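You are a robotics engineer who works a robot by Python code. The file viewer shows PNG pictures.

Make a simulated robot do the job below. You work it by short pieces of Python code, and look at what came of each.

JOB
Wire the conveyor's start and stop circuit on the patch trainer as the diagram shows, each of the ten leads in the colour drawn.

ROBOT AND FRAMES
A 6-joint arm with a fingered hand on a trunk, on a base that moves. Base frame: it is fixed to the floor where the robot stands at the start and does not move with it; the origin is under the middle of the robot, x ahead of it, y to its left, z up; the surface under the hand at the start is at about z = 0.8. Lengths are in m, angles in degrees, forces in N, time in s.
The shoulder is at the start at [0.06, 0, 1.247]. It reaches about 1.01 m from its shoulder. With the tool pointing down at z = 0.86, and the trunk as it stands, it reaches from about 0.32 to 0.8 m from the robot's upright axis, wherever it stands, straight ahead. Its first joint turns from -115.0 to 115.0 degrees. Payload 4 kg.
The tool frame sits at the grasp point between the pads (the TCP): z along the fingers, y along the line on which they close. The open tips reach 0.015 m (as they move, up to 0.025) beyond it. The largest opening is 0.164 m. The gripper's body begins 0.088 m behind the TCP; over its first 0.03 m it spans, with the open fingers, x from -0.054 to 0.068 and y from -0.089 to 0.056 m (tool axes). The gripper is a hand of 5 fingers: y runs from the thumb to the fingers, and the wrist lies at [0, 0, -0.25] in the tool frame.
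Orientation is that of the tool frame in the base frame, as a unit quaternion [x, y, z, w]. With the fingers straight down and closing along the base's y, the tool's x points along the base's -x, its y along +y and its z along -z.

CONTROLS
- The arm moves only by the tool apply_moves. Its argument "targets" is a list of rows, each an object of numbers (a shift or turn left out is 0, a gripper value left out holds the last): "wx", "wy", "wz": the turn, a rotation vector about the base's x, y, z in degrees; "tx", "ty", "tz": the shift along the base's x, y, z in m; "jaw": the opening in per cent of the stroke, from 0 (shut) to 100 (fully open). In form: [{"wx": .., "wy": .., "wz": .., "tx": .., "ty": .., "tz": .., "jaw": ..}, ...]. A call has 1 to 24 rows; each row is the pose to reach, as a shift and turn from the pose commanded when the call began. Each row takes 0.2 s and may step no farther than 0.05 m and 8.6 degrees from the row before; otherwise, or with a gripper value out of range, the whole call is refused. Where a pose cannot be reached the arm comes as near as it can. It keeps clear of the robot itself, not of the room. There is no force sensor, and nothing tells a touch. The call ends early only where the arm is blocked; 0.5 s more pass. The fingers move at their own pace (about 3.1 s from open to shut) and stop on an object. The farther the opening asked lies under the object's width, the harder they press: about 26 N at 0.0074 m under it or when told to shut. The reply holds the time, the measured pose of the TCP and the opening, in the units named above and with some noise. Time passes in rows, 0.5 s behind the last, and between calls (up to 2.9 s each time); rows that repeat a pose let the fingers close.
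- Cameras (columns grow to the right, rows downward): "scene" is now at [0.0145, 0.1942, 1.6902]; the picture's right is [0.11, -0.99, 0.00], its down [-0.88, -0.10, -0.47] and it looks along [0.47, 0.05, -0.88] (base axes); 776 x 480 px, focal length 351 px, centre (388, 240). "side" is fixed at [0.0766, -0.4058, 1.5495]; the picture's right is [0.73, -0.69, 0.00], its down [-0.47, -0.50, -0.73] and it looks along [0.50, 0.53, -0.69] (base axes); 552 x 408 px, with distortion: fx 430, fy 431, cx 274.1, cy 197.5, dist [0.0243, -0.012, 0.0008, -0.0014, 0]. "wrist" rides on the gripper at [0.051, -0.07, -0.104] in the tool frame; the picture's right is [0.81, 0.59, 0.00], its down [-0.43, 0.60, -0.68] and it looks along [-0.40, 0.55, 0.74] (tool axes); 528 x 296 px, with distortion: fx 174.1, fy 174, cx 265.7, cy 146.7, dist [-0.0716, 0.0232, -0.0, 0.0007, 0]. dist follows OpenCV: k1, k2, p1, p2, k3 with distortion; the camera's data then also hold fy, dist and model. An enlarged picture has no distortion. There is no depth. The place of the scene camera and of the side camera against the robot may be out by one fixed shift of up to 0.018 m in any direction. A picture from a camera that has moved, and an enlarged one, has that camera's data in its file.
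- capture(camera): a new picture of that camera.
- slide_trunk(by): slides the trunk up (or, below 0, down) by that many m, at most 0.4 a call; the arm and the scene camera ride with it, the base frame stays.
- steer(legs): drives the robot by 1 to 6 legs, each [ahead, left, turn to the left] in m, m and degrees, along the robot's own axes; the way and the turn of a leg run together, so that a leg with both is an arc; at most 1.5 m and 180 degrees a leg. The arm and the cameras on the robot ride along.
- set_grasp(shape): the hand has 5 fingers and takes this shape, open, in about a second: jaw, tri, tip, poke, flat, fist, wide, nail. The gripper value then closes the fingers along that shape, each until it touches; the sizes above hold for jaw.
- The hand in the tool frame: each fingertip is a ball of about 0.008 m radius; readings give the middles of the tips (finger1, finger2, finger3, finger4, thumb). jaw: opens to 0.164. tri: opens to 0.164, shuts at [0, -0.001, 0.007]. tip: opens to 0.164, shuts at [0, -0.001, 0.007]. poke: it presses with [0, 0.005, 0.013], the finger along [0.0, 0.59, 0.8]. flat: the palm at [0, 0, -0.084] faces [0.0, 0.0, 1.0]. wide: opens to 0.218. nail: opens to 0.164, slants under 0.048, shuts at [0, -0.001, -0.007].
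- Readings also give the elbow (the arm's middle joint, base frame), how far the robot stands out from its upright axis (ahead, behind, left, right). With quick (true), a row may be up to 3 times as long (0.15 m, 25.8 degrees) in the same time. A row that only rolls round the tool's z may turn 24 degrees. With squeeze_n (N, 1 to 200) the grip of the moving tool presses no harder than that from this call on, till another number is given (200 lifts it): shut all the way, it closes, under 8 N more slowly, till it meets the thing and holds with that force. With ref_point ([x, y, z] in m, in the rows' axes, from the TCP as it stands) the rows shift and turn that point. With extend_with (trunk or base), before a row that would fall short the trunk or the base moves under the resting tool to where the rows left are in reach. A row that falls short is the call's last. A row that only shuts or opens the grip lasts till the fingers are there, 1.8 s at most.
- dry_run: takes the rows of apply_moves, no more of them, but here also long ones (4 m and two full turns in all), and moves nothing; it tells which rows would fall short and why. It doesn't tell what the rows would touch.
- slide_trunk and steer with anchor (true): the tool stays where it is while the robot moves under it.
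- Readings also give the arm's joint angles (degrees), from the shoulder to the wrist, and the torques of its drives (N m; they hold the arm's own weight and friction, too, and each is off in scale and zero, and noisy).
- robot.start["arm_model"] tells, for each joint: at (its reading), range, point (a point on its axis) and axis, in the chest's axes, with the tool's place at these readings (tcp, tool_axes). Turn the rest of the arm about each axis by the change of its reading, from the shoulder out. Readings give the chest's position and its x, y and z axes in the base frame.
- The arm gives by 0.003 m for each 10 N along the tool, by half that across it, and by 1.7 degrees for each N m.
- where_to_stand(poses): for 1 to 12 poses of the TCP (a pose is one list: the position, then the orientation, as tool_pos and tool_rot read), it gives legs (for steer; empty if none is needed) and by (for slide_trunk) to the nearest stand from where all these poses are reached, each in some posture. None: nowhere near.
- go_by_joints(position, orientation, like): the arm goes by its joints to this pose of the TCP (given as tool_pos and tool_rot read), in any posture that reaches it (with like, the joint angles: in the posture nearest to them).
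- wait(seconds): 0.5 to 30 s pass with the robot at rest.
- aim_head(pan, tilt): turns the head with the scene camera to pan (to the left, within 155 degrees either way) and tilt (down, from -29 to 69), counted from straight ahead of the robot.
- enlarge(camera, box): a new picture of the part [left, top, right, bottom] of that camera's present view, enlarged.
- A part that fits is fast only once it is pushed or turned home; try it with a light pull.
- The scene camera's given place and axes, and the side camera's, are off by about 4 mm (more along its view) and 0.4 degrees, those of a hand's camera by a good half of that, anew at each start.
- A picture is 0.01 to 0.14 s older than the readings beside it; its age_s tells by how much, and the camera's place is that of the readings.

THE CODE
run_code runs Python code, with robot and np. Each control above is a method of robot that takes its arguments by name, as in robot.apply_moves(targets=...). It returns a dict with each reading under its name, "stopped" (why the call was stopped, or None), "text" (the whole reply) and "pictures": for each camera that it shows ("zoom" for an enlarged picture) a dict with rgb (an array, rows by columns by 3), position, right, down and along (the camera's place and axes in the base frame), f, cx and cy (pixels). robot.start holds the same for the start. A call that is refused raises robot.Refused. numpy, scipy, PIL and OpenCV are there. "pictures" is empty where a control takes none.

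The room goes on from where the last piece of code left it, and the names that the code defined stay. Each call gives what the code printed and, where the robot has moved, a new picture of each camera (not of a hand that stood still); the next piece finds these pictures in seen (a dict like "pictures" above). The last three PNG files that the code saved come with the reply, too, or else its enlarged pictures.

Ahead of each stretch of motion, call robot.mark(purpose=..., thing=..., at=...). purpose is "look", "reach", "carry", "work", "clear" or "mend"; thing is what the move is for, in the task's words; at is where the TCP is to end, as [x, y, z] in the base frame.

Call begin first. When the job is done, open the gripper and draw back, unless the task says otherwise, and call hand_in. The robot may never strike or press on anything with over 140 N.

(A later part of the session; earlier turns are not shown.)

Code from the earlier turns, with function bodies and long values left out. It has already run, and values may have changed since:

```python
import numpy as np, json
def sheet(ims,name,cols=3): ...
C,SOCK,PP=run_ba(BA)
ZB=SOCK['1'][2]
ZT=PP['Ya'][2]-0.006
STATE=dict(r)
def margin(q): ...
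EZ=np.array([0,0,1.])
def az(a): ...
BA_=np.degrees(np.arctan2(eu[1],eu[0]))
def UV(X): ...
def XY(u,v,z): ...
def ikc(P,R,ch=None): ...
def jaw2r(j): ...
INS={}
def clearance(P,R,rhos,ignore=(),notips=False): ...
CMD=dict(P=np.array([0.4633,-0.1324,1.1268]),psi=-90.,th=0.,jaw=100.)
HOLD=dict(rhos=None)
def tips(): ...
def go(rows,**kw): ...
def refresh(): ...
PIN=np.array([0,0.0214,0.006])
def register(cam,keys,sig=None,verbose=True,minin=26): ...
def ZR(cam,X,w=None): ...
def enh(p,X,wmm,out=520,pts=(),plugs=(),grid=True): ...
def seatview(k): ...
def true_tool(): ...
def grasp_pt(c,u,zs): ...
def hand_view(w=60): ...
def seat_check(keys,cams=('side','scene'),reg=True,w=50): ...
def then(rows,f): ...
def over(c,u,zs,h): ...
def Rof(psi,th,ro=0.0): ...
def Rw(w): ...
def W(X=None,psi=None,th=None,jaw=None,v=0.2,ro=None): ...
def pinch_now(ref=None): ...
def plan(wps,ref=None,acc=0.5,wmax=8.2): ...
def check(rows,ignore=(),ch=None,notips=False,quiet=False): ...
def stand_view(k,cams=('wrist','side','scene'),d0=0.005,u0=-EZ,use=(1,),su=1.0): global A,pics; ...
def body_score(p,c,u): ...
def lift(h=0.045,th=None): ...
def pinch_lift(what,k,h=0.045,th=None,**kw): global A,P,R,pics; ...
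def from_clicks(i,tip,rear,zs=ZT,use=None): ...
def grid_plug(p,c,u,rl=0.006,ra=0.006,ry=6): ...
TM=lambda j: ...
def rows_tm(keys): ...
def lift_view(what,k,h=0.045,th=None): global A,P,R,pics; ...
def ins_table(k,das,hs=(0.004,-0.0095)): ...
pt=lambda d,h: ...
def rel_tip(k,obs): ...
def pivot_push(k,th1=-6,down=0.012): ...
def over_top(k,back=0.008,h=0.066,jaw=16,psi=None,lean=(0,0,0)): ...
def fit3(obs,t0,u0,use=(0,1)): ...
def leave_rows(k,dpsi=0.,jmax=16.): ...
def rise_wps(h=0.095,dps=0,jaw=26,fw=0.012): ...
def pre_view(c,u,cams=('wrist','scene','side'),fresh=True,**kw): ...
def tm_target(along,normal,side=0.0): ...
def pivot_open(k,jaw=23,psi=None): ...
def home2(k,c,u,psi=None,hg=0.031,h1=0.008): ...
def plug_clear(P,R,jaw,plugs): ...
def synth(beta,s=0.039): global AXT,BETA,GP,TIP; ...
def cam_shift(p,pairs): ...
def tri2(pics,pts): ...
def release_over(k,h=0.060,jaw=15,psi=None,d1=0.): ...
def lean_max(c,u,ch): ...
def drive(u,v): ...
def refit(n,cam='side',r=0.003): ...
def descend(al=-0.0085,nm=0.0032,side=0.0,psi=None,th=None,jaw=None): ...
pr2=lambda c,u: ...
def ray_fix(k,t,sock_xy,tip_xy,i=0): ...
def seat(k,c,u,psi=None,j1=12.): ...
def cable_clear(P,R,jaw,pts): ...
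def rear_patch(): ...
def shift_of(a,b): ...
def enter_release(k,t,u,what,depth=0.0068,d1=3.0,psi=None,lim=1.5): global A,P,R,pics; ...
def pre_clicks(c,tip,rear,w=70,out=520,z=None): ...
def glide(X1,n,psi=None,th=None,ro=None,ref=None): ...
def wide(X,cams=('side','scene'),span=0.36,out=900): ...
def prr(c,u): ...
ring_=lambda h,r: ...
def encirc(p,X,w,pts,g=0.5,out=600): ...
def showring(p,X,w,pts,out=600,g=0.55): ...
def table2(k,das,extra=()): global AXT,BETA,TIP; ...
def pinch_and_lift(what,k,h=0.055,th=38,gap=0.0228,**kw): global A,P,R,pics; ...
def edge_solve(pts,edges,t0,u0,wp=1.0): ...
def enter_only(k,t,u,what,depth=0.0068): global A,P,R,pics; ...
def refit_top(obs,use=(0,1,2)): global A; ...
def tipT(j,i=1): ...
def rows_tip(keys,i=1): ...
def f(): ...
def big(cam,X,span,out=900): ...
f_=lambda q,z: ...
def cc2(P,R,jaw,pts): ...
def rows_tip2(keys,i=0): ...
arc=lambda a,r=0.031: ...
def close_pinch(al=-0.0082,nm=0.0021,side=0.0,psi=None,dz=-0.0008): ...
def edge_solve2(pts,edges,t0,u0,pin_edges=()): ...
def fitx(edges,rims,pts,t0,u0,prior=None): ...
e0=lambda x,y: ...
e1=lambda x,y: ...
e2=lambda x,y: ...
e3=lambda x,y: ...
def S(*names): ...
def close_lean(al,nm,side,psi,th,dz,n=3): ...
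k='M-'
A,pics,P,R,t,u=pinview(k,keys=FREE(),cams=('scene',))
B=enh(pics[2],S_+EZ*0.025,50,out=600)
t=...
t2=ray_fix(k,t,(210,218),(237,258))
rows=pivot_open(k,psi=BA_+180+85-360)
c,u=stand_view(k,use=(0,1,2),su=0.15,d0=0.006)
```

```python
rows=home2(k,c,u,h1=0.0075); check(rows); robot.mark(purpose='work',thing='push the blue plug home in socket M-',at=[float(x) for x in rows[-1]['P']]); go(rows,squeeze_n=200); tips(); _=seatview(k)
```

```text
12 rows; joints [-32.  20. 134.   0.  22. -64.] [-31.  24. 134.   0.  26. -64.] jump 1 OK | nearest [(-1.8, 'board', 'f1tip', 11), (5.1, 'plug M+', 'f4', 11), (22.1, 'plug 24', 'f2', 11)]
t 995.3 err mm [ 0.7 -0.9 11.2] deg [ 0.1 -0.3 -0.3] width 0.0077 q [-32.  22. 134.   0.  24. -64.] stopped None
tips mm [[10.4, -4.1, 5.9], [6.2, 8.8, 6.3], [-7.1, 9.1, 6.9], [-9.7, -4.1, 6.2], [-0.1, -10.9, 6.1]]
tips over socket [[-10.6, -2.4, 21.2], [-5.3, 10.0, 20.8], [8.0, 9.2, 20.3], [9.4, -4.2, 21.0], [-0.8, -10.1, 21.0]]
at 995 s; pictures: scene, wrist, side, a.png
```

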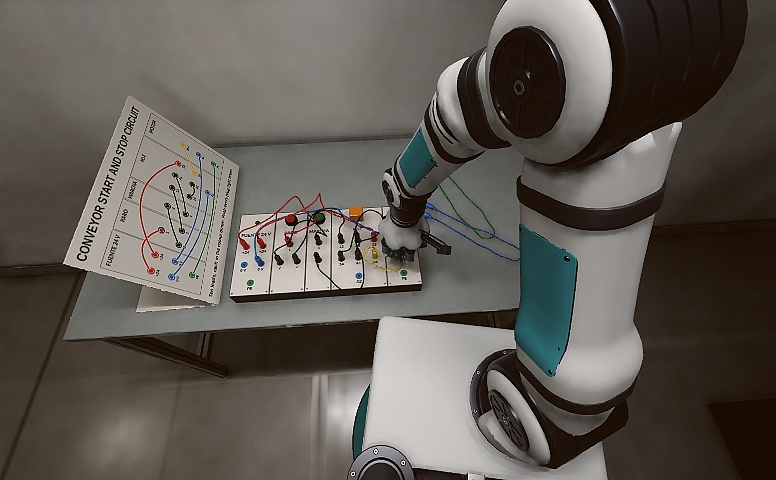

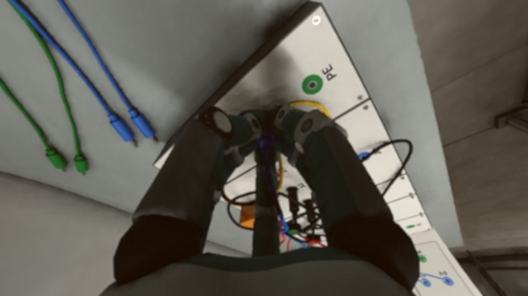

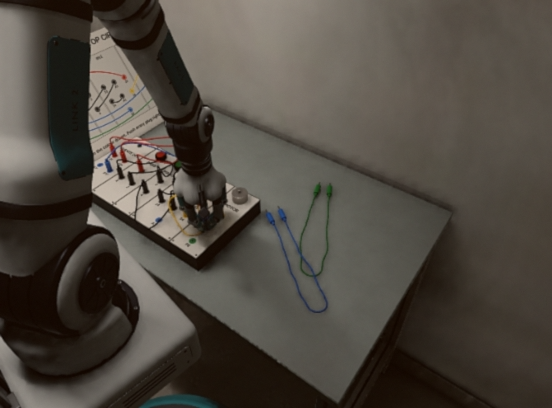

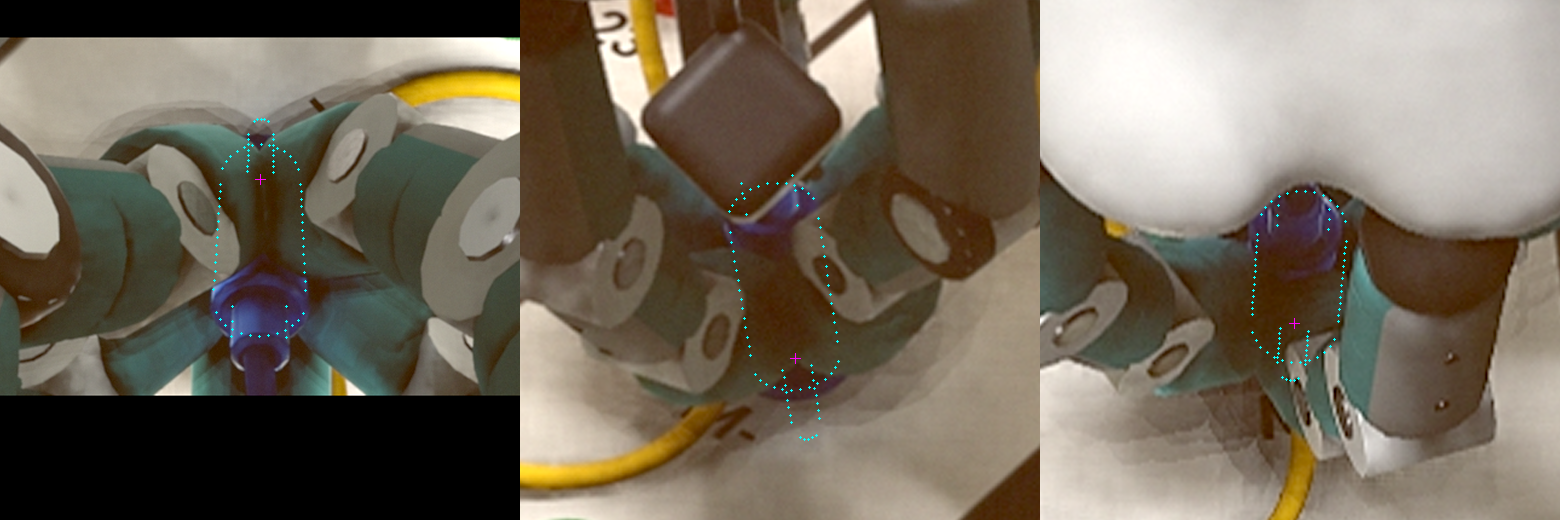

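```python
refresh(); wide(XY(0.52,-0.03,ZT),span=0.5)
for n in ('B1a','B1b','Ga','Gb'):
    cu=refit(n,r=0.004); globals()['cu_'+n]=cu
def pick_table(c,u,dps=(-20,-12,0,12,20),lns=(27,36,44),base=-360,others=()):
    hd=np.degrees(np.arctan2(u[1],u[0])); g=grasp_pt(c,u,ZT)
    for dp in dps:
        out=[]
        for ln in lns:
            R_=Rof(hd+dp,ln); cl=[]; ot=[]
            for j in (23,18,10):
                P_=g+EZ*0.002-R_@TM(j); cl.append(clearance(P_,R_,[jaw2r(j)]*5,notips=True,ignore=('table',))[0])
                for c_,u_ in others: ot.append(cc2(P_,R_,j,[c_-u_*0.0145,c_+u_*0.0145])[0]-4.25)
            q=ikc(P_,R_); out.append((ln,float(min(cl)[0]),min(cl)[1:],round(min(ot),1) if ot else None,None if q is None else (int(margin(q)),int(q[6]))))
        print(dp,out)
print('B1a'); pick_table(*cu_B1a,others=[cu_B1b]); print('B1b'); pick_table(*cu_B1b,others=[cu_B1a])
```

```text
B1a [0.5898 0.0029 0.8035] 53.6 4.37
B1b [0.5637 0.0188 0.8035] 57.5 4.34
Ga [ 0.7165 -0.0192  0.8035] 26.8 4.13
Gb [ 0.7322 -0.0458  0.8035] 26.9 4.24
B1a
-20 [(27, 2.2, ('board', 'f4'), -1.9, (24, 42)), (36, 3.9, ('board', 'f4'), -3.8, (20, 18)), (44, 7.3, ('board', 'f4'), -5.5, (18, 9))]
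-12 [(27, 0.8, ('board', 'f4'), -1.6, (25, 46)), (36, 5.7, ('board', 'f4'), -3.4, (22, 24)), (44, 10.0, ('board', 'f4'), -4.8, (21, 13))]
0 [(27, 4.3, ('board', 'f4'), -1.1, (29, 50)), (36, 10.3, ('board', 'f4'), -1.6, (27, 30)), (44, 14.5, ('board', 'f4'), -2.0, (26, 20))]
12 [(27, 9.9, ('board', 'f4'), 0.2, (32, 50)), (36, 13.8, ('board', 'f4tip'), 0.0, (32, 35)), (44, 16.1, ('board', 'f4tip'), -0.2, (32, 26))]
20 [(27, 13.3, ('board', 'f4tip'), -0.4, (35, 49)), (36, 15.7, ('board', 'f4tip'), 0.8, (35, 36)), (44, 18.3, ('board', 'f4tip'), 0.8, (33, 28))]
B1b
-20 [(27, -11.8, ('board', 'f4'), -0.4, (20, 35)), (36, -8.5, ('board', 'f4'), 0.8, (17, 15)), (44, -5.4, ('board', 'f4'), 0.8, (15, 6))]
-12 [(27, -10.6, ('board', 'f4'), 0.2, (22, 40)), (36, -6.8, ('board', 'f4'), 0.2, (19, 20)), (44, -3.1, ('board', 'f4'), 0.2, (18, 10))]
0 [(27, -7.4, ('board', 'f4'), -1.1, (25, 44)), (36, -3.5, ('board', 'f4tip'), -1.5, (23, 26)), (44, -1.2, ('board', 'f4tip'), -1.8, (23, 17))]
12 [(27, -3.7, ('board', 'f5'), -1.8, (29, 45)), (36, -3.5, ('board', 'f5'), -2.5, (28, 31)), (44, -1.3, ('board', 'f5tip'), -3.6, (29, 23))]
20 [(27, -9.0, ('board', 'f5'), -2.0, (31, 45)), (36, -7.7, ('board', 'f5tip'), -3.8, (32, 33)), (44, -3.4, ('board', 'f5tip'), -5.3, (33, 25))]
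at 995 s; pictures: w.png
```

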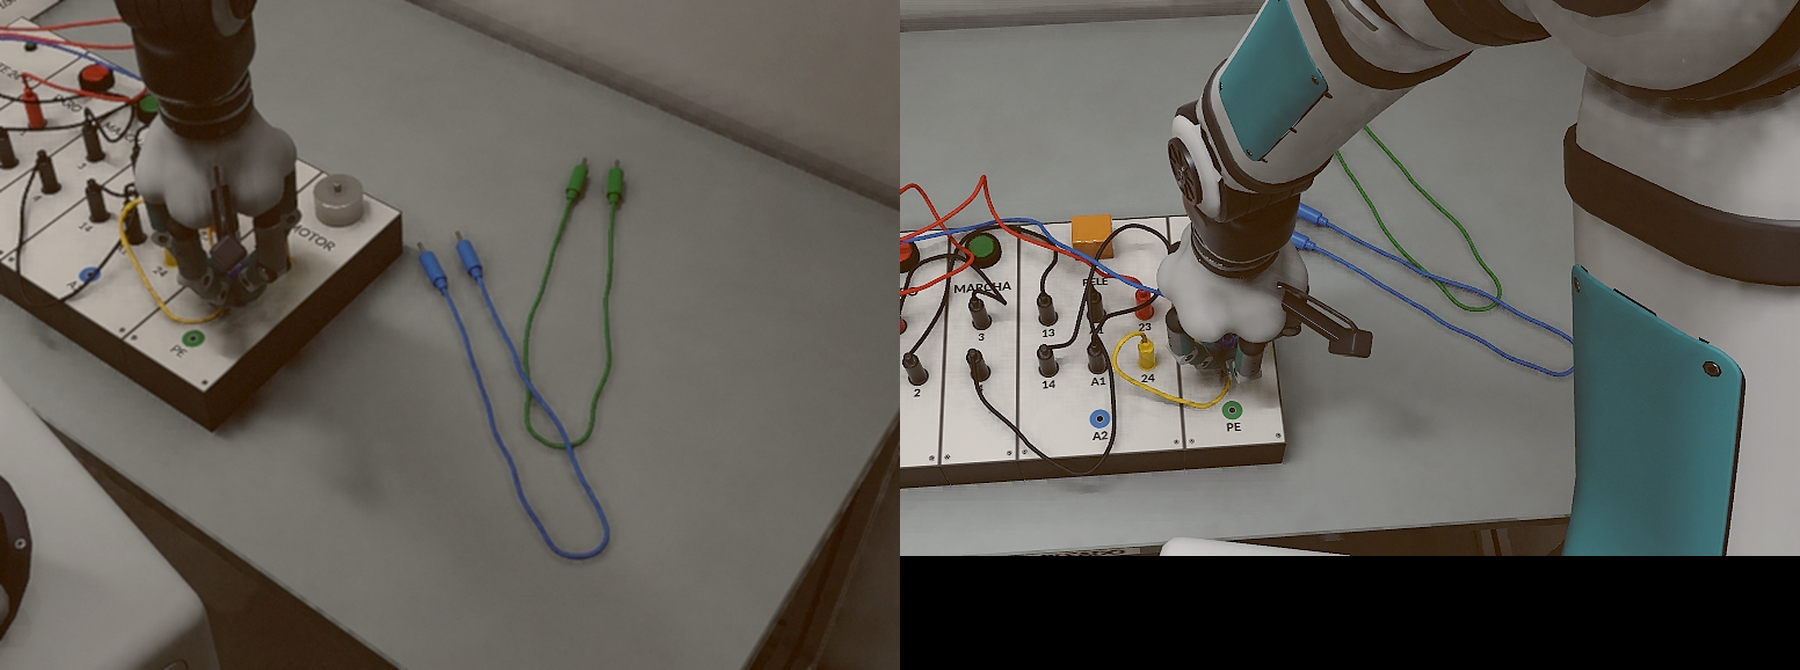

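```python
for cam in ('side',): register(cam,[q for q in SOCK if q not in INS and q!='M-'],verbose=True)
Xc=XY(0.5675,0.03,ZT+0.02); pics=[ZR('side',Xc),ZR('wrist',Xc,110)]
cor=[XY(0.5675,0.0505,ZB),XY(0.5675,0.0505,ZT),XY(0.53,0.0505,ZB),XY(0.53,0.0505,ZT),XY(0.5675,0.08,ZB)]
A=[enh(p,Xc,110,out=900,pts=cor,plugs=[cu_B1a,cu_B1b]) for p in pics]; sheet([a[0] for a in A],'a.png',2)
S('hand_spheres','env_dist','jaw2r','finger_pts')
```

```text
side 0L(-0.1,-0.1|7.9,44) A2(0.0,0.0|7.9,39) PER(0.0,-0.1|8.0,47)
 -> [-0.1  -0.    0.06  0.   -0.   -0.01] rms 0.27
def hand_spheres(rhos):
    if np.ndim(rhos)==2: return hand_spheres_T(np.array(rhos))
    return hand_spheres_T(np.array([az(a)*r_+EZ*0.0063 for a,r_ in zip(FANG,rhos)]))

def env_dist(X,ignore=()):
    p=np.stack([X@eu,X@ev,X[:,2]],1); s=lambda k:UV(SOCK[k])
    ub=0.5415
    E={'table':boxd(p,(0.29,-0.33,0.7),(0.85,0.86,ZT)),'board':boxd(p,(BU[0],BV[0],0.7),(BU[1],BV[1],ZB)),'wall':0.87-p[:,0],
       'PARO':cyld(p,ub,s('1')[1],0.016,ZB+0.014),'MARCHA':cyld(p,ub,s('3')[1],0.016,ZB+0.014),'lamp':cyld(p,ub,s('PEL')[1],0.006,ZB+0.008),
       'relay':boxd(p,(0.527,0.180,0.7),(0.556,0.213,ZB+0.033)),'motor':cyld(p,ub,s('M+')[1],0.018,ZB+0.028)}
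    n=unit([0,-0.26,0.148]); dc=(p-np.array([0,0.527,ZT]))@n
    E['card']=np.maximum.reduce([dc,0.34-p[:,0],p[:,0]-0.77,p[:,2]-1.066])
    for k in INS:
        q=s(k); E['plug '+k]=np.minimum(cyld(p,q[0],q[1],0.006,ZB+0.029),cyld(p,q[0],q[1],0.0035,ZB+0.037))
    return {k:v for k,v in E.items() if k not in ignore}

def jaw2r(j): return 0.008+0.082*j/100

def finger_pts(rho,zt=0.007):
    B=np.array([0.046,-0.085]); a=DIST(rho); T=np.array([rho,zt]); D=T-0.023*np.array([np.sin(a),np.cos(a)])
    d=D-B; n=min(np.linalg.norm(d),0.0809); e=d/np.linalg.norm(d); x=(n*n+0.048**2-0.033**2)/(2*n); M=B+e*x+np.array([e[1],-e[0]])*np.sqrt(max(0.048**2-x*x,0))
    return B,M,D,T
at 995 s; pictures: a.png
```

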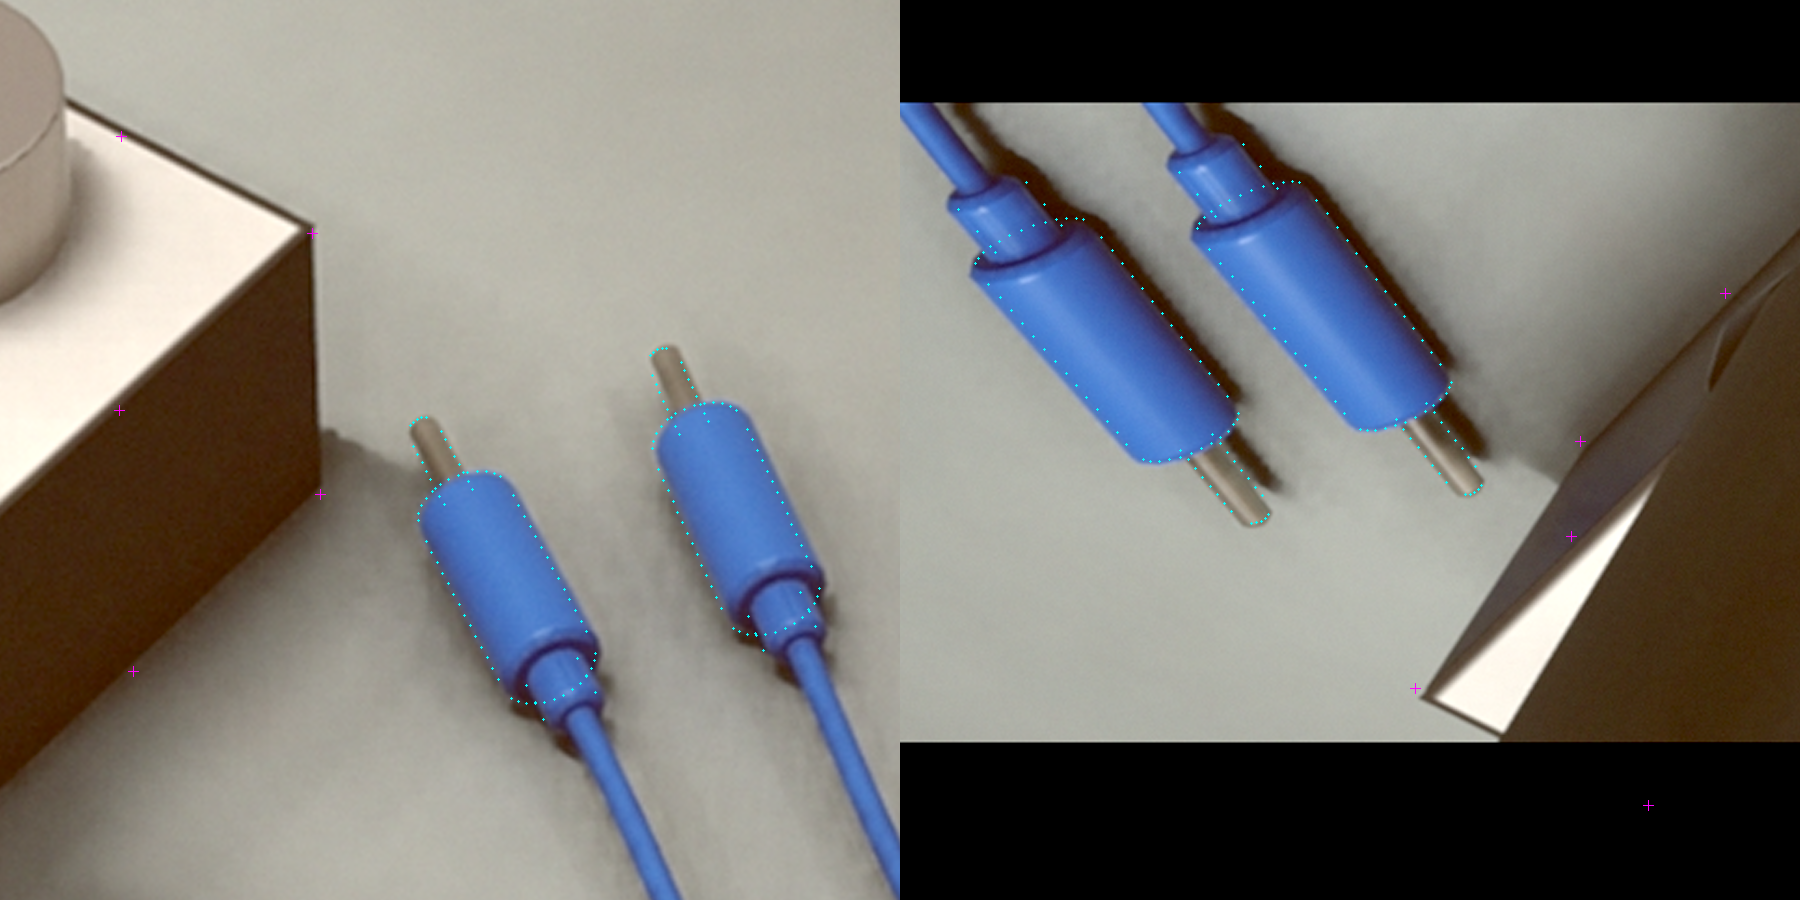

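```python
cb,ub_=cu_B1b; ca,ua=cu_B1a
hw=pics[1]
ub_=az(59.3+BA_); ua=az(55.5+BA_); cb=cb+XY(0.0004,-0.0002,0); ca=ca+XY(0.0004,-0.0002,0)
g=grasp_pt(cb,ub_,ZT); Lb_=np.cross(EZ,ub_)
cabA=[ca-ua*0.0225,ca-ua*0.05-EZ*0.003,ca-ua*0.12-EZ*0.004]
for dp in (-8,-4,0,4,8):
  for ln in (44,46):
    R_=Rof(59.3+BA_+dp,ln); o=[]
    for j,sd,al in ((22,-0.002,-0.001),(18,-0.001,-0.0005),(10,0,0)):
        P_=g+Lb_*sd+ub_*al+EZ*0.002-R_@TM(j)
        cl=min(clearance(P_+EZ*h,R_,[jaw2r(j)]*5,notips=True,ignore=('table',))[0] for h in (0,0.01,0.02))
        o.append((j,float(cl[0]),cl[2],round(cc2(P_,R_,j,[ca-ua*0.0145,ca+ua*0.0145])[0]-4.25,1),cc2(P_,R_,j,cabA)[0]))
    print(dp,ln,o)
```

```text
-8 44 [(22, 1.1, 'f4tip', -1.5, 1.3), (18, 3.4, 'f4', 0.8, 3.1), (10, 7.8, 'f4', 4.8, 3.8)]
-8 46 [(22, 1.7, 'f4tip', -1.5, 1.0), (18, 4.5, 'f4', 0.8, 2.2), (10, 8.8, 'f4', 4.8, 2.0)]
-4 44 [(22, 1.6, 'f4tip', -2.4, 0.4), (18, 4.6, 'f4tip', -0.0, 2.2), (10, 10.1, 'f4', 4.1, 2.7)]
-4 46 [(22, 2.2, 'f4tip', -2.5, 0.1), (18, 5.2, 'f4tip', -0.2, 1.2), (10, 11.2, 'f4', 4.1, 1.7)]
0 44 [(22, 2.3, 'f4tip', -3.1, -0.3), (18, 5.2, 'f4tip', -0.8, 1.2), (10, 12.0, 'f4tip', 3.2, 1.4)]
0 46 [(22, 2.9, 'f4tip', -3.2, -0.7), (18, 5.8, 'f4tip', -0.9, 0.5), (10, 12.4, 'f4tip', 3.0, 0.5)]
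4 44 [(22, 3.1, 'f4tip', -3.8, -1.0), (18, 5.9, 'f4tip', -1.2, 0.3), (10, 12.3, 'f5tip', 2.0, 0.4)]
4 46 [(22, 3.8, 'f4tip', -3.9, -1.4), (18, 6.5, 'f4tip', -1.4, -0.3), (10, 12.9, 'f4tip', 1.8, -0.6)]
8 44 [(22, 3.3, 'f5tip', -4.2, -1.4), (18, 5.2, 'f5tip', -2.1, -0.4), (10, 11.6, 'f5tip', 0.8, -0.3)]
8 46 [(22, 4.0, 'f5tip', -4.2, -1.8), (18, 6.0, 'f5tip', -2.4, -1.0), (10, 12.3, 'f5tip', 0.5, -1.3)]
at 995 s; pictures: none, as the robot has not moved
```

```python
c,u=cb,ub_; ps=59.3+BA_-6-360
INS.pop('M-',None)
r1=leave_rows('M-',0,16)
def f_():
    w=rise_wps(h=0.10,jaw=22,fw=0)
    w[1]['psi']=CMD['psi']-10
    return plan(w+[W(XY(0.48,0.02,ZB+0.115),psi=-170,th=8,v=0.2),W(XY(0.53,-0.02,ZB+0.07),psi=-262,th=32,v=0.2),W(over(c,u,ZT,0.028)-u*0.005-Lb_*0.002,psi=ps,th=44,v=0.1)])
rows=then(r1,f_); print(check(rows))
for w in rows[::2]+rows[-1:]:
    q=ikc(w['P'],Rw(w)); print(np.round((UV(w['P']+Rw(w)@PIN)-[0,0,ZB])*1e3),round(w['psi']),round(w['th']),round(w['jaw']),np.round(q).astype(int),clearance(w['P'],Rw(w),[jaw2r(w['jaw'])]*5)[0])
```

```text
36 rows; joints [-32.   8. 116.  -1.  23. -64.] [  3.  39. 135.  99.  55.  46.] jump 13 OK | nearest [(3.0, 'board', 'f1tip', 0), (5.9, 'plug M+', 'f4', 2), (20.5, 'plug 23', 'f3', 3)]
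True
[428. 114.  12.] -85 0 0 [-32  24   0 134   0  23 -64] (np.float64(3.0), 'board', 'f1tip')
[428. 114.  17.] -85 0 12 [-32  23   0 134   0  23 -64] (np.float64(5.9), 'plug M+', 'f4')
[428. 114.  21.] -85 0 16 [-32  22   0 134   0  24 -64] (np.float64(7.3), 'plug M+', 'f4')
[428. 114.  57.] -85 0 17 [-32  16   0 134   0  29 -64] (np.float64(23.5), 'plug M+', 'f4tip')
[428. 114. 100.] -95 0 22 [-32  10   0 134   0  36 -53] (np.float64(60.2), 'plug M+', 'f4tip')
[434. 102. 107.] -111 1 22 [-31   8   0 134  -1  38 -38] (np.float64(64.9), 'plug M+', 'f3tip')
[445.  79. 111.] -127 2 22 [-28   9   0 133  -1  40 -24] (np.float64(69.6), 'plug M+', 'f3tip')
[459.  54. 114.] -142 4 22 [-24  10   0 131  -1  43 -12] (np.float64(72.9), 'plug M+', 'f2tip')
[472.  31. 115.] -158 6 22 [-21  12   0 128   0  46  -1] (np.float64(79.0), 'plug M+', 'f2tip')
[482.  17. 115.] -174 9 22 [-18  15   0 124   2  50  10] (np.float64(85.6), 'plug M+', 'f1tip')
[491.   8. 113.] -189 12 22 [-15  17   0 121   6  52  21] (np.float64(85.0), 'plug M+', 'f1tip')
[499.  -2. 108.] -205 15 22 [-12  20   0 118  11  55  29] (np.float64(86.6), 'plug M+', 'f1tip')
[506.  -9. 101.] -220 19 22 [ -8  23   0 116  18  55  36] (np.float64(89.2), 'motor', 'f1tip')
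[514. -15.  91.] -235 24 22 [ -4  25   0 116  25  55  42] (np.float64(84.2), 'motor', 'f1tip')
[523. -19.  80.] -251 29 22 [  0  27   0 117  35  52  45] (np.float64(81.8), 'motor', 'f1tip')
[533. -19.  65.] -266 33 22 [  2  28   0 120  47  48  46] (np.float64(73.4), 'motor', 'f5tip')
[545.  -9.  33.] -280 38 22 [  3  32   0 123  66  42  39] (np.float64(48.6), 'motor', 'f4tip')
[556.   4.  -2.] -293 43 22 [  2  37   0 126  91  40  26] (np.float64(14.7), 'board', 'f4tip')
[559.   7. -11.] -296 44 22 [  2  39   0 127  99  40  21] (np.float64(5.8), 'board', 'f4tip')
at 995 s; pictures: none, as the robot has not moved
```

```python
robot.mark(purpose='clear',thing='blue plug in socket M-',at=[float(x) for x in rows[8]['P']]); go(rows[:9],squeeze_n=10); INS['M-']=1
robot.mark(purpose='reach',thing='second blue lead, first plug',at=[float(x) for x in rows[-1]['P']]); go(rows[9:])
seat_check(['M-','24','M+']); import shutil; shutil.copy('a.png','b.png')
c2,u2=pre_view(c,u,fresh=False,ry=4)
```

```text
t 998.1 err mm [ 0.6 -0.6 -0.9] deg [-0.1 -0.2 -0.1] width 0.0364 q [-32.   8. 135.  -0.  36. -53.] stopped None
t 1004.4 err mm [ 1.3 -1.5 -2.7] deg [-0.2  0.4 -0.1] width 0.0364 q [  2.  38. 127.  98.  40.  22.] stopped None
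true-cmd [-0.1 -1.   0.1] plug moved [-3.1  1.1  0. ] -4.5 score 4.63 | tips along/left/normal [[-13.3, -21.8, 28.5], [-11.9, 8.1, 28.5]] heights [34.5 34.5]
at 1004 s; pictures: scene, wrist, side, b.png, a.png
```

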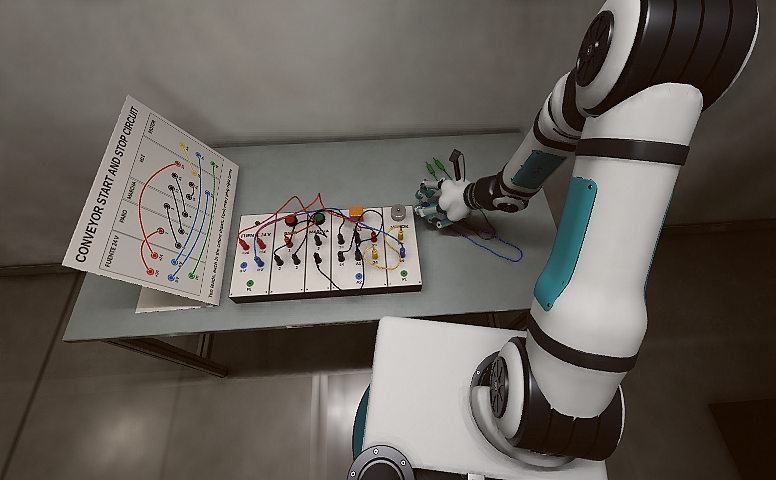

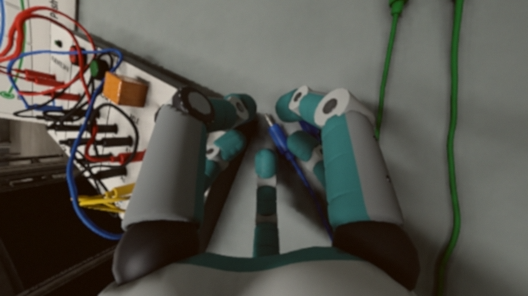

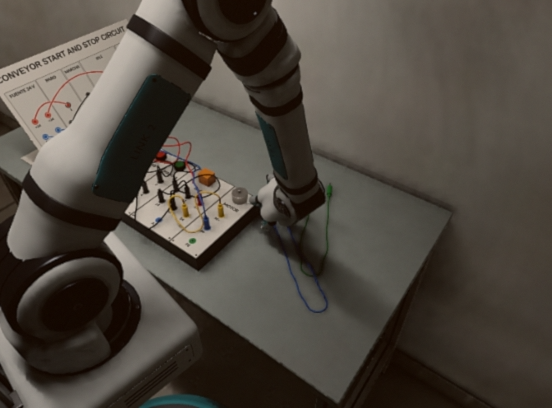

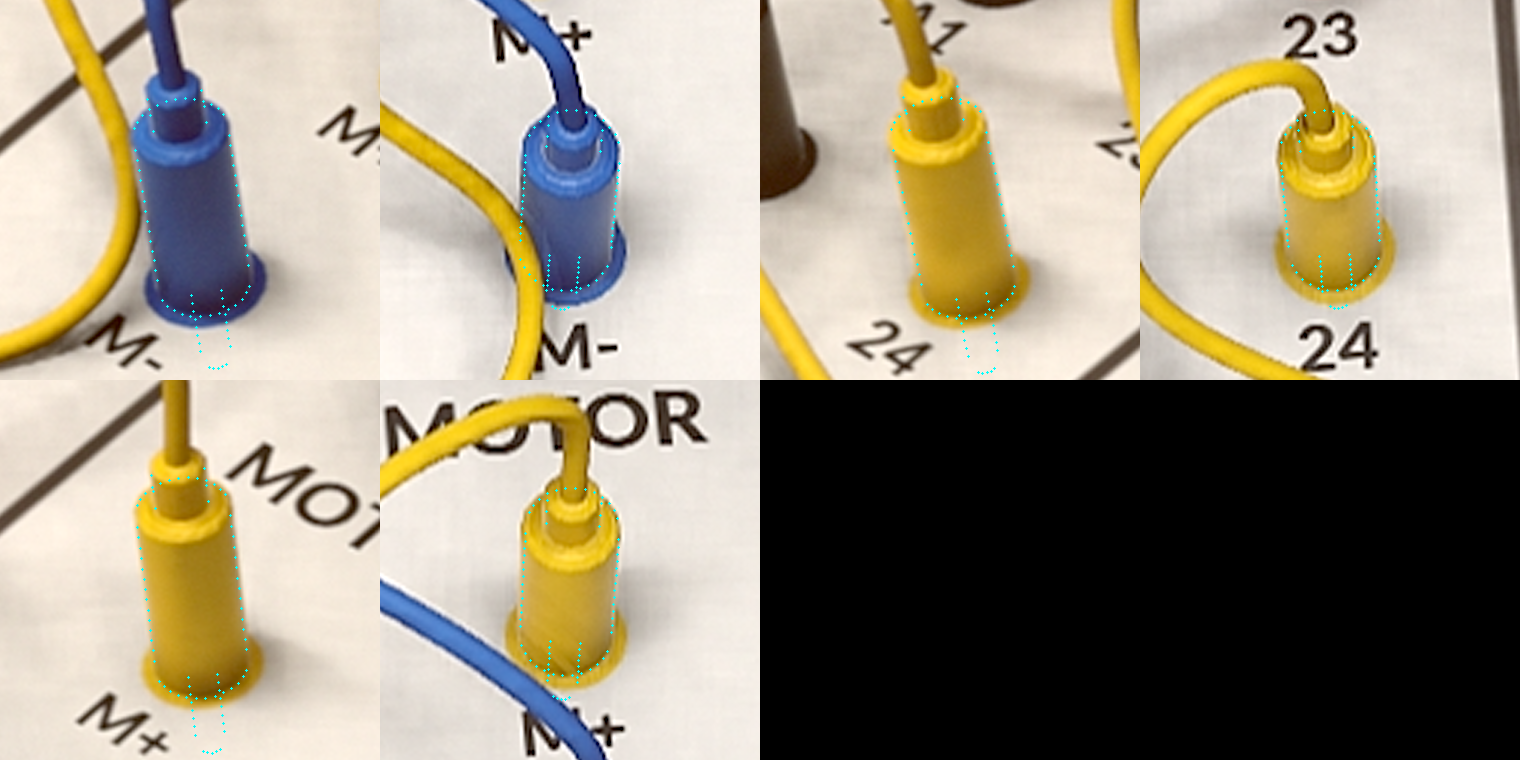

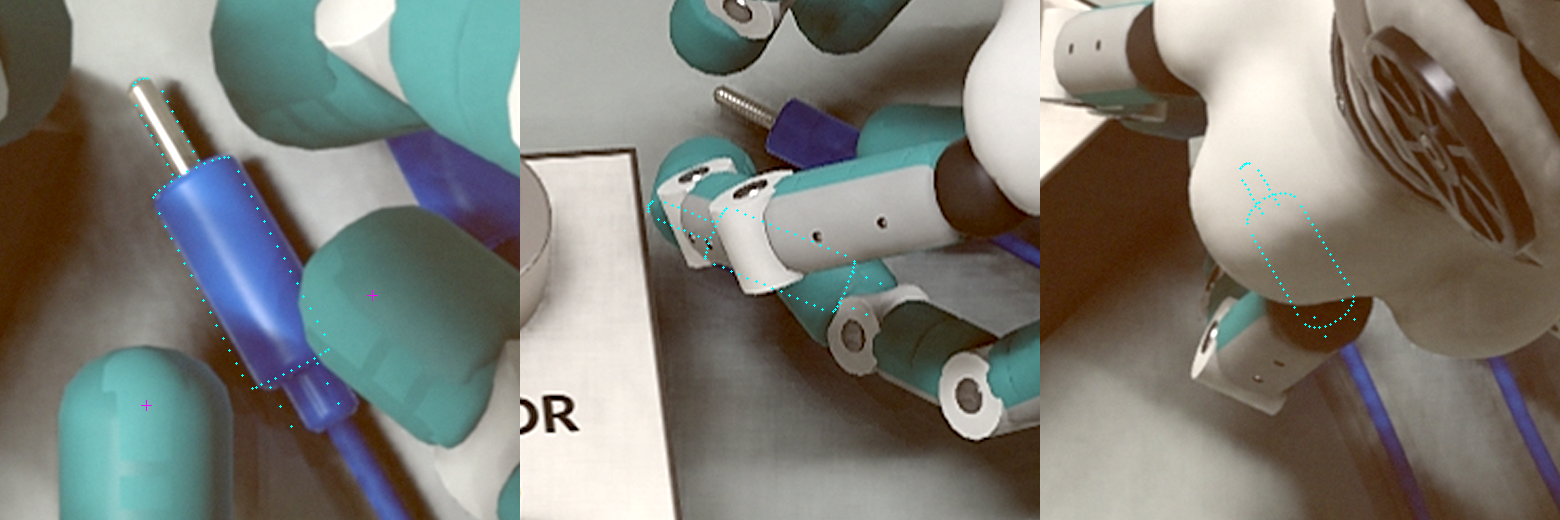

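```python
P,R=true_tool(); T=P+np.array(STATE['fingertips'])@R.T; print('tips uv',np.round([UV(x)-[0,0,ZT] for x in T],4))
ln=[XY(x,0.0505,ZT) for x in np.arange(0.48,0.568,0.0125)]+[XY(x,0.0505,ZB) for x in np.arange(0.48,0.568,0.0125)]+[XY(0.5675,y,ZB) for y in np.arange(0.063,0.2,0.0125)]+[XY(0.5675,0.0505,z) for z in (ZT+0.015,ZT+0.03)]
Xc=XY(0.56,0.035,ZT+0.015); pics=[ZR('wrist',Xc,200),ZR('scene',Xc)]
A=[enh(pics[0],Xc,150,out=900,pts=ln,plugs=[(cb,ub_),(ca,ua)]),enh(pics[1],Xc,100,out=900,pts=ln+list(T),plugs=[(cb,ub_),(ca,ua)])]; sheet([a[0] for a in A],'a.png',2)
```

```text
tips uv [[ 0.5909  0.008   0.0546]
 [ 0.5714 -0.0031  0.0345]
 [ 0.5478  0.0152  0.0345]
 [ 0.5528  0.0373  0.0542]
 [ 0.5801  0.0332  0.0671]]
at 1004 s; pictures: a.png
```

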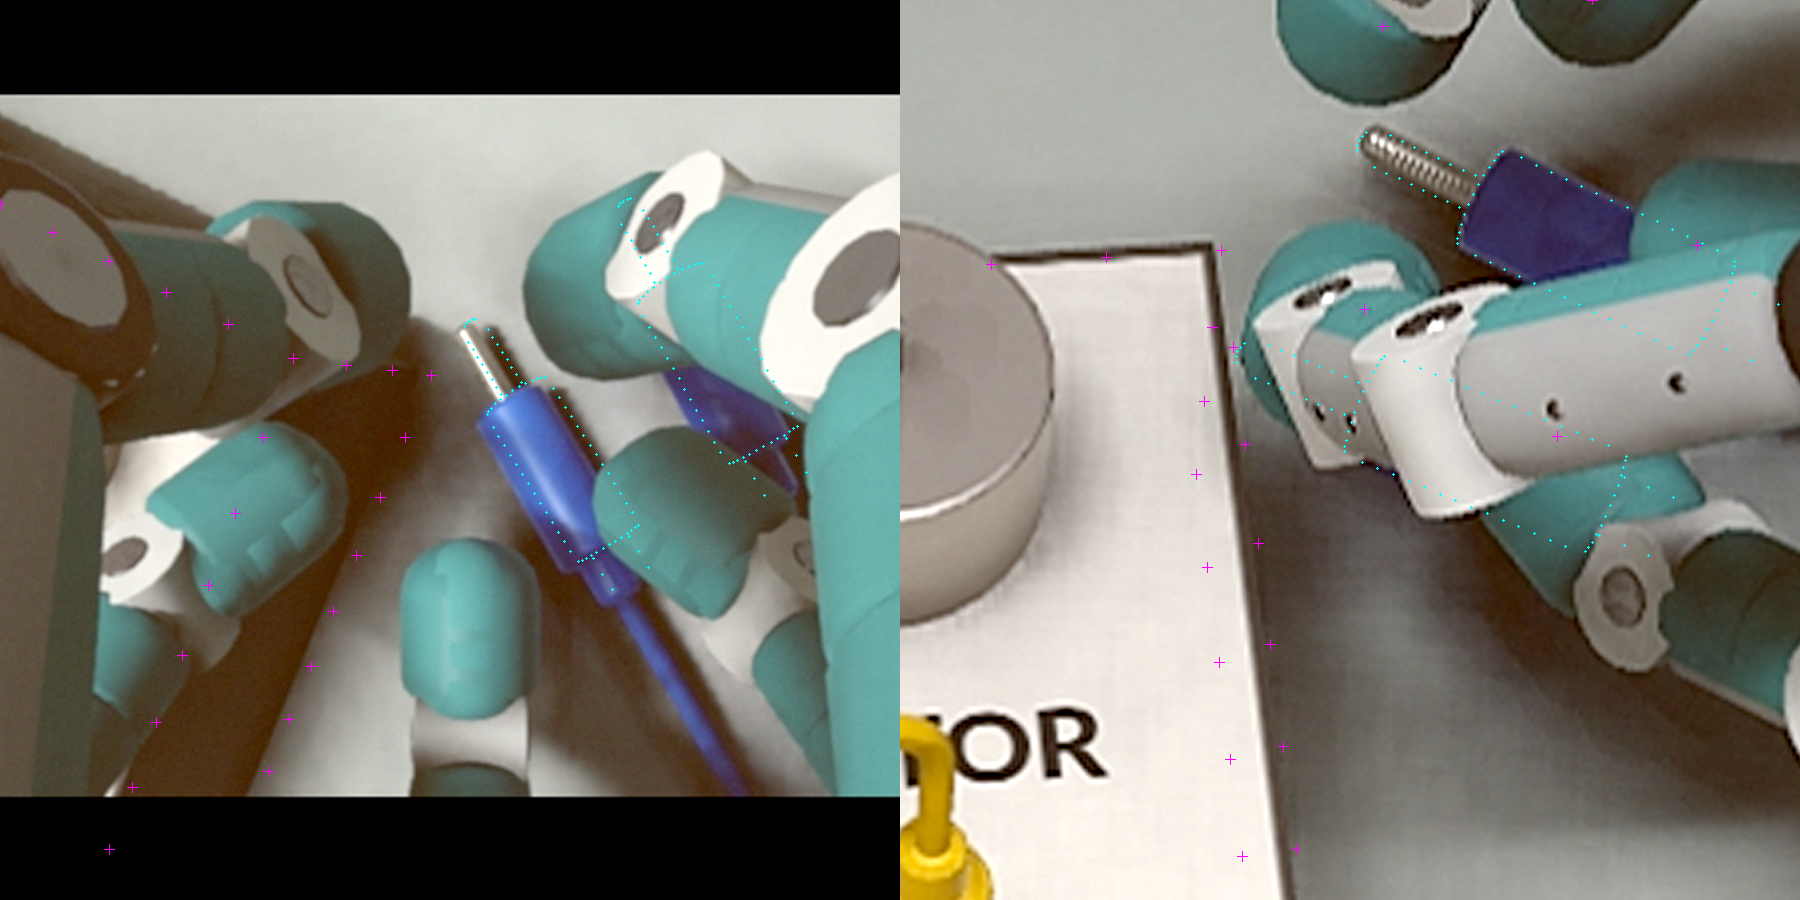

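```python
c2,u2=pre_view(c2,az(58+BA_),fresh=False,ry=2,rl=0.003,ra=0.003)
X0=tm_target(-0.0135,0.0045,-0.0012)
rows=rows_tm([(X0+EZ*0.012-np.cross(EZ,u2)*0.002,None,None,None,2),(X0,None,None,None,2)]); print(check(rows))
go(rows); tips(); c2,u2=pre_view(c2,u2,ry=2)
```

```text
true-cmd [-0.1 -1.   0.1] plug moved [1.2 0.2 0. ] -0.5 score 4.56 | tips along/left/normal [[-14.9, -20.1, 28.5], [-12.2, 9.6, 28.5]] heights [34.5 34.5]
4 rows; joints [  2.  39. 126. 100.  40.  16.] [  2.  42. 127. 102.  40.  20.] jump 2 OK | nearest [(0.5, 'board', 'f4tip', 3), (0.8, 'table', 'f2tip', 3), (23.7, 'motor', 'f4', 3)]
True
t 1005.5 err mm [ 1.6 -2.2 -0.4] deg [-0.3  0.3 -0.1] width 0.0364 q [  2.  42. 126. 102.  40.  17.] stopped None
tips mm [[24.1, -8.0, 5.5], [15.2, 20.8, 5.8], [-14.7, 20.5, 6.2], [-23.4, -8.3, 5.6], [0.3, -26.5, 5.8]]
true-cmd [ 0.4 -1.8  0.1] plug moved [ 0.3 -1.2  0. ] 1.0 score 4.95 | tips along/left/normal [[-14.6, -15.8, 4.4], [-11.4, 13.9, 4.5]] heights [10.4 10.5]
at 1006 s; pictures: scene, wrist, side, a.png
```

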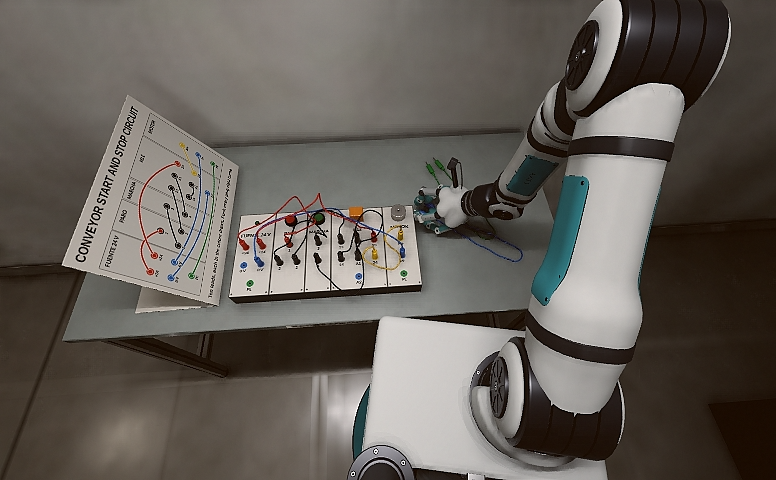

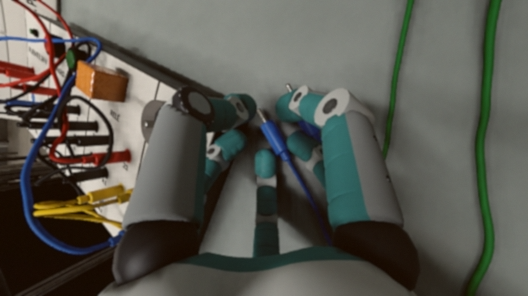

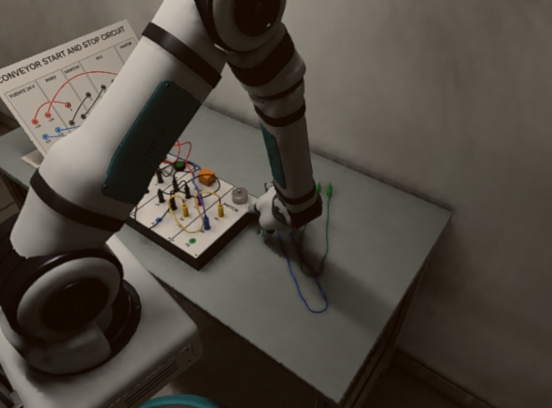

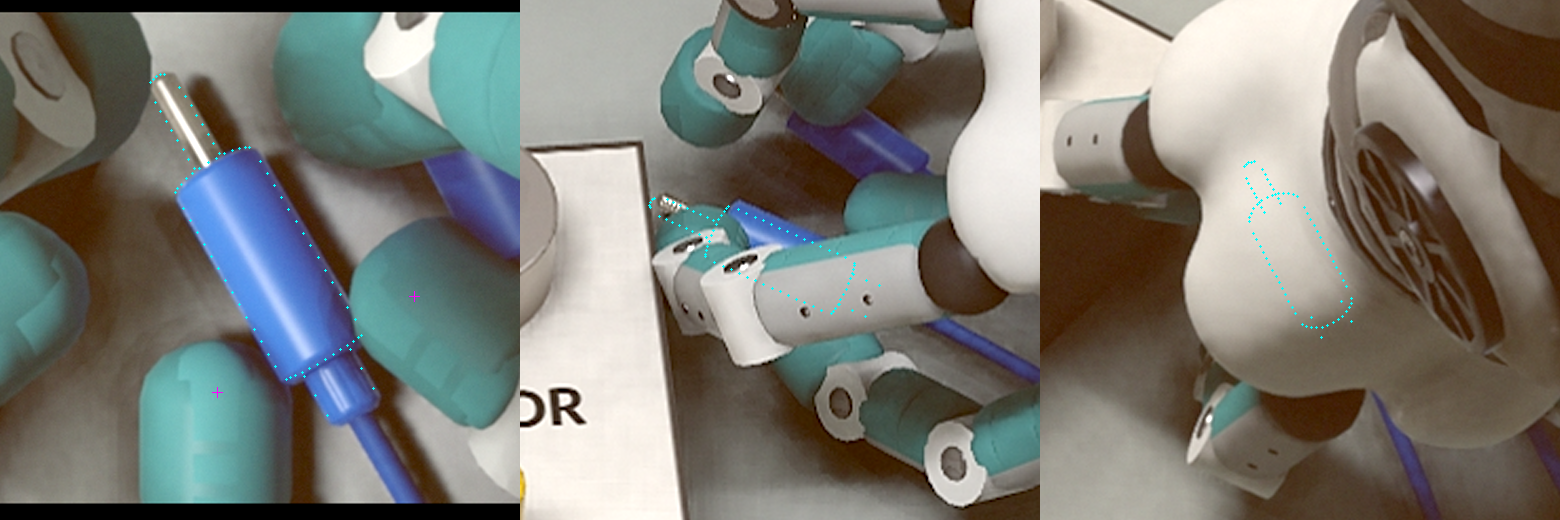

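```python
X0=tm_target(-0.009,0.0021,-0.0008); dz=-0.0012
rows=rows_tm([(X0+EZ*0.0008,CMD['psi']+3,None,19.5,2),(X0,None,None,16,1),(X0,None,None,12,2),(X0+EZ*dz*0.5,None,None,12,1),(X0+EZ*dz,None,None,5,1),(X0+EZ*dz,None,None,5,1)])
print(check(rows)); go(rows,squeeze_n=10); T=tips(); print('gap',T[1][0]-T[2][0]); A,pics,P,R=hand_view()
```

```text
8 rows; joints [  2.  43. 125.  99.  41.  16.] [  3.  44. 126. 101.  41.  17.] jump 2 OK | nearest [(-2.8, 'table', 'f2tip', 6), (-0.1, 'board', 'f4tip', 1), (23.3, 'motor', 'f4', 1)]
True
t 1007.9 err mm [ 1.2 -0.9  1.9] deg [-0.1 -0.2 -0.1] width 0.0214 q [  3.  44. 125.  99.  41.  16.] stopped None
tips mm [[9.2, -6.2, 1.3], [10.3, 5.9, 2.1], [-12.1, 7.1, 2.3], [-6.7, -3.3, 2.1], [0.0, -12.7, 4.1]]
gap 0.0224
at 1008 s; pictures: scene, wrist, side, a.png
```

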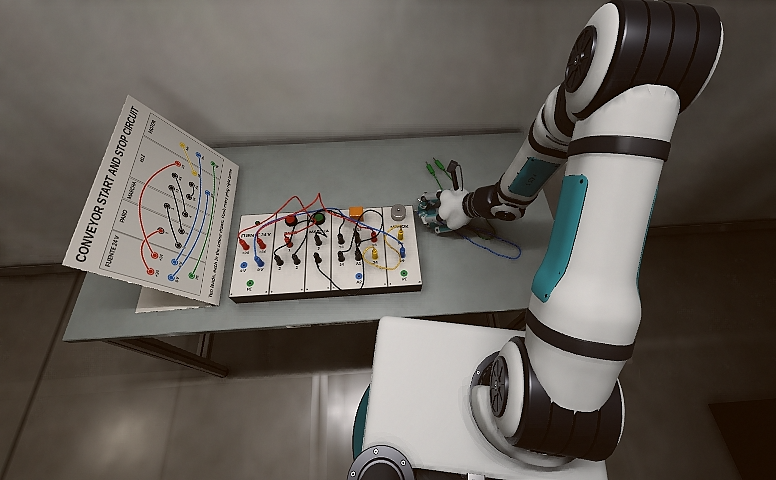

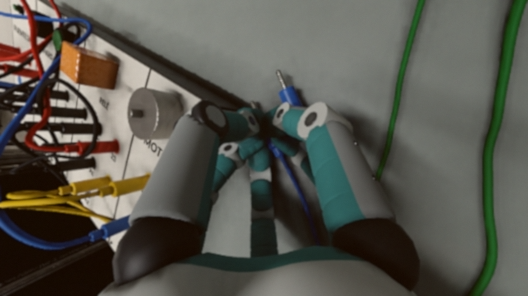

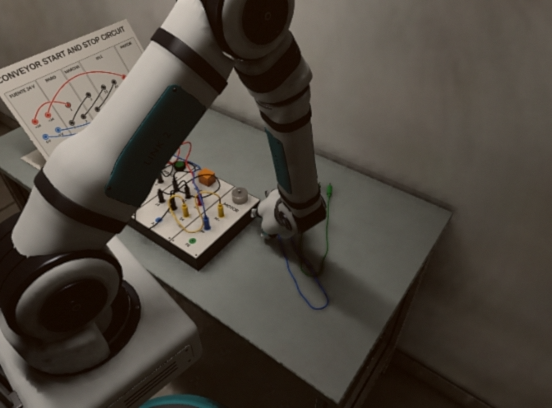

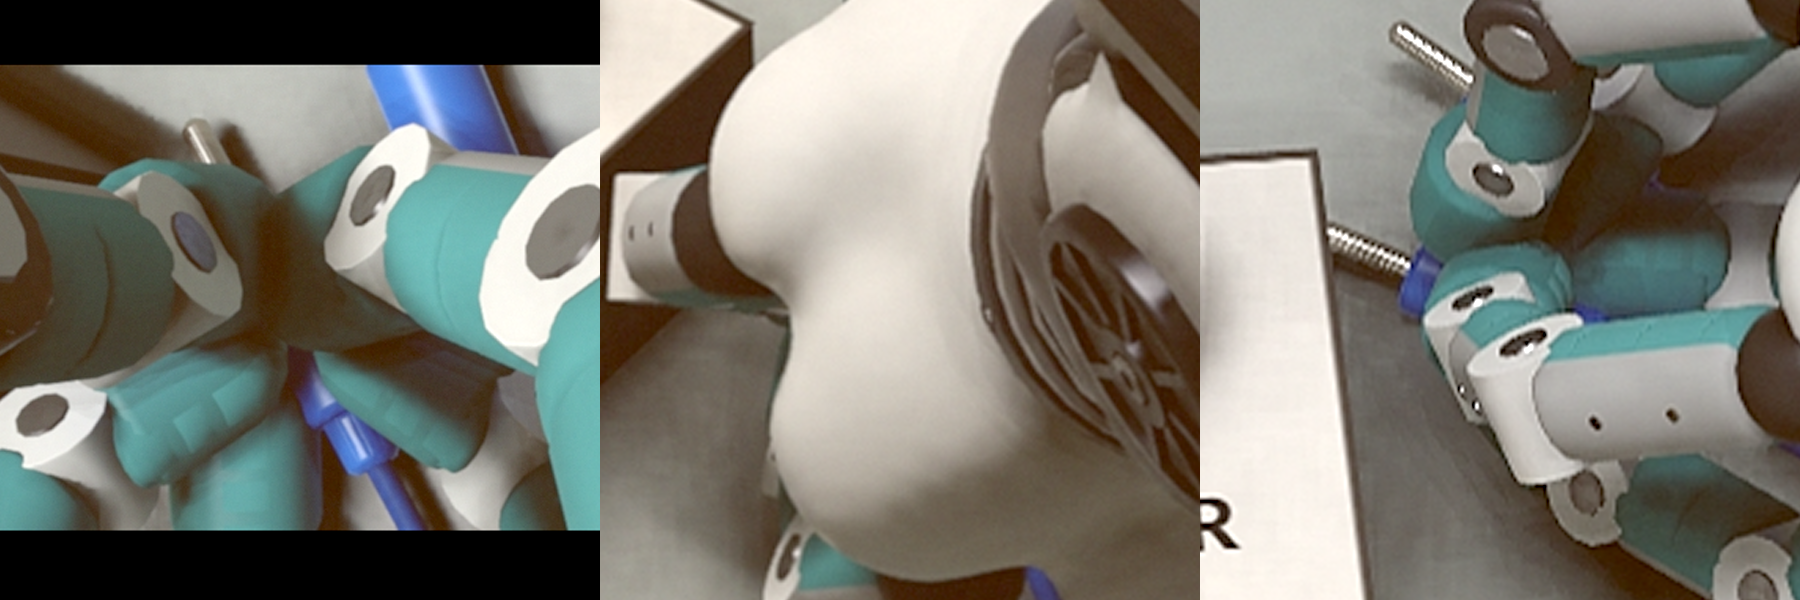

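```python
k='A2'; S_=SOCK[k]
HOLD['rhos']=np.array(STATE['fingertips'])
rows=plan([W(pinch_now()+EZ*0.05-u2*0.004,th=40,v=0.08)]); check(rows)
robot.mark(purpose='carry',thing='second blue lead, first plug, to socket A2',at=[float(x) for x in S_+EZ*0.03]); go(rows); T=tips(); HOLD['rhos']=T; print('gap',T[1][0]-T[2][0])
A,pics,P,R=hand_view(); wide(XY(0.45,0.06,ZB),span=0.5)
```

```text
4 rows; joints [  1.  35. 125.  89.  37.  19.] [  2.  42. 127.  97.  40.  29.] jump 4 OK | nearest [(14.0, 'table', 'f3tip', 0), (16.7, 'board', 'f4', 0), (38.6, 'motor', 'f4', 0)]
t 1009.6 err mm [ 2.2 -1.  -1.6] deg [ 0.  -0.  -0.2] width 0.0168 q [  1.  34. 128.  89.  37.  29.] stopped None
tips mm [[9.6, -3.6, 3.4], [10.3, 7.9, 3.5], [-12.8, 9.0, 4.8], [-6.1, -2.5, 2.1], [-0.2, -12.0, 3.5]]
gap 0.023100000000000002
at 1011 s; pictures: scene, wrist, side, a.png, w.png
```

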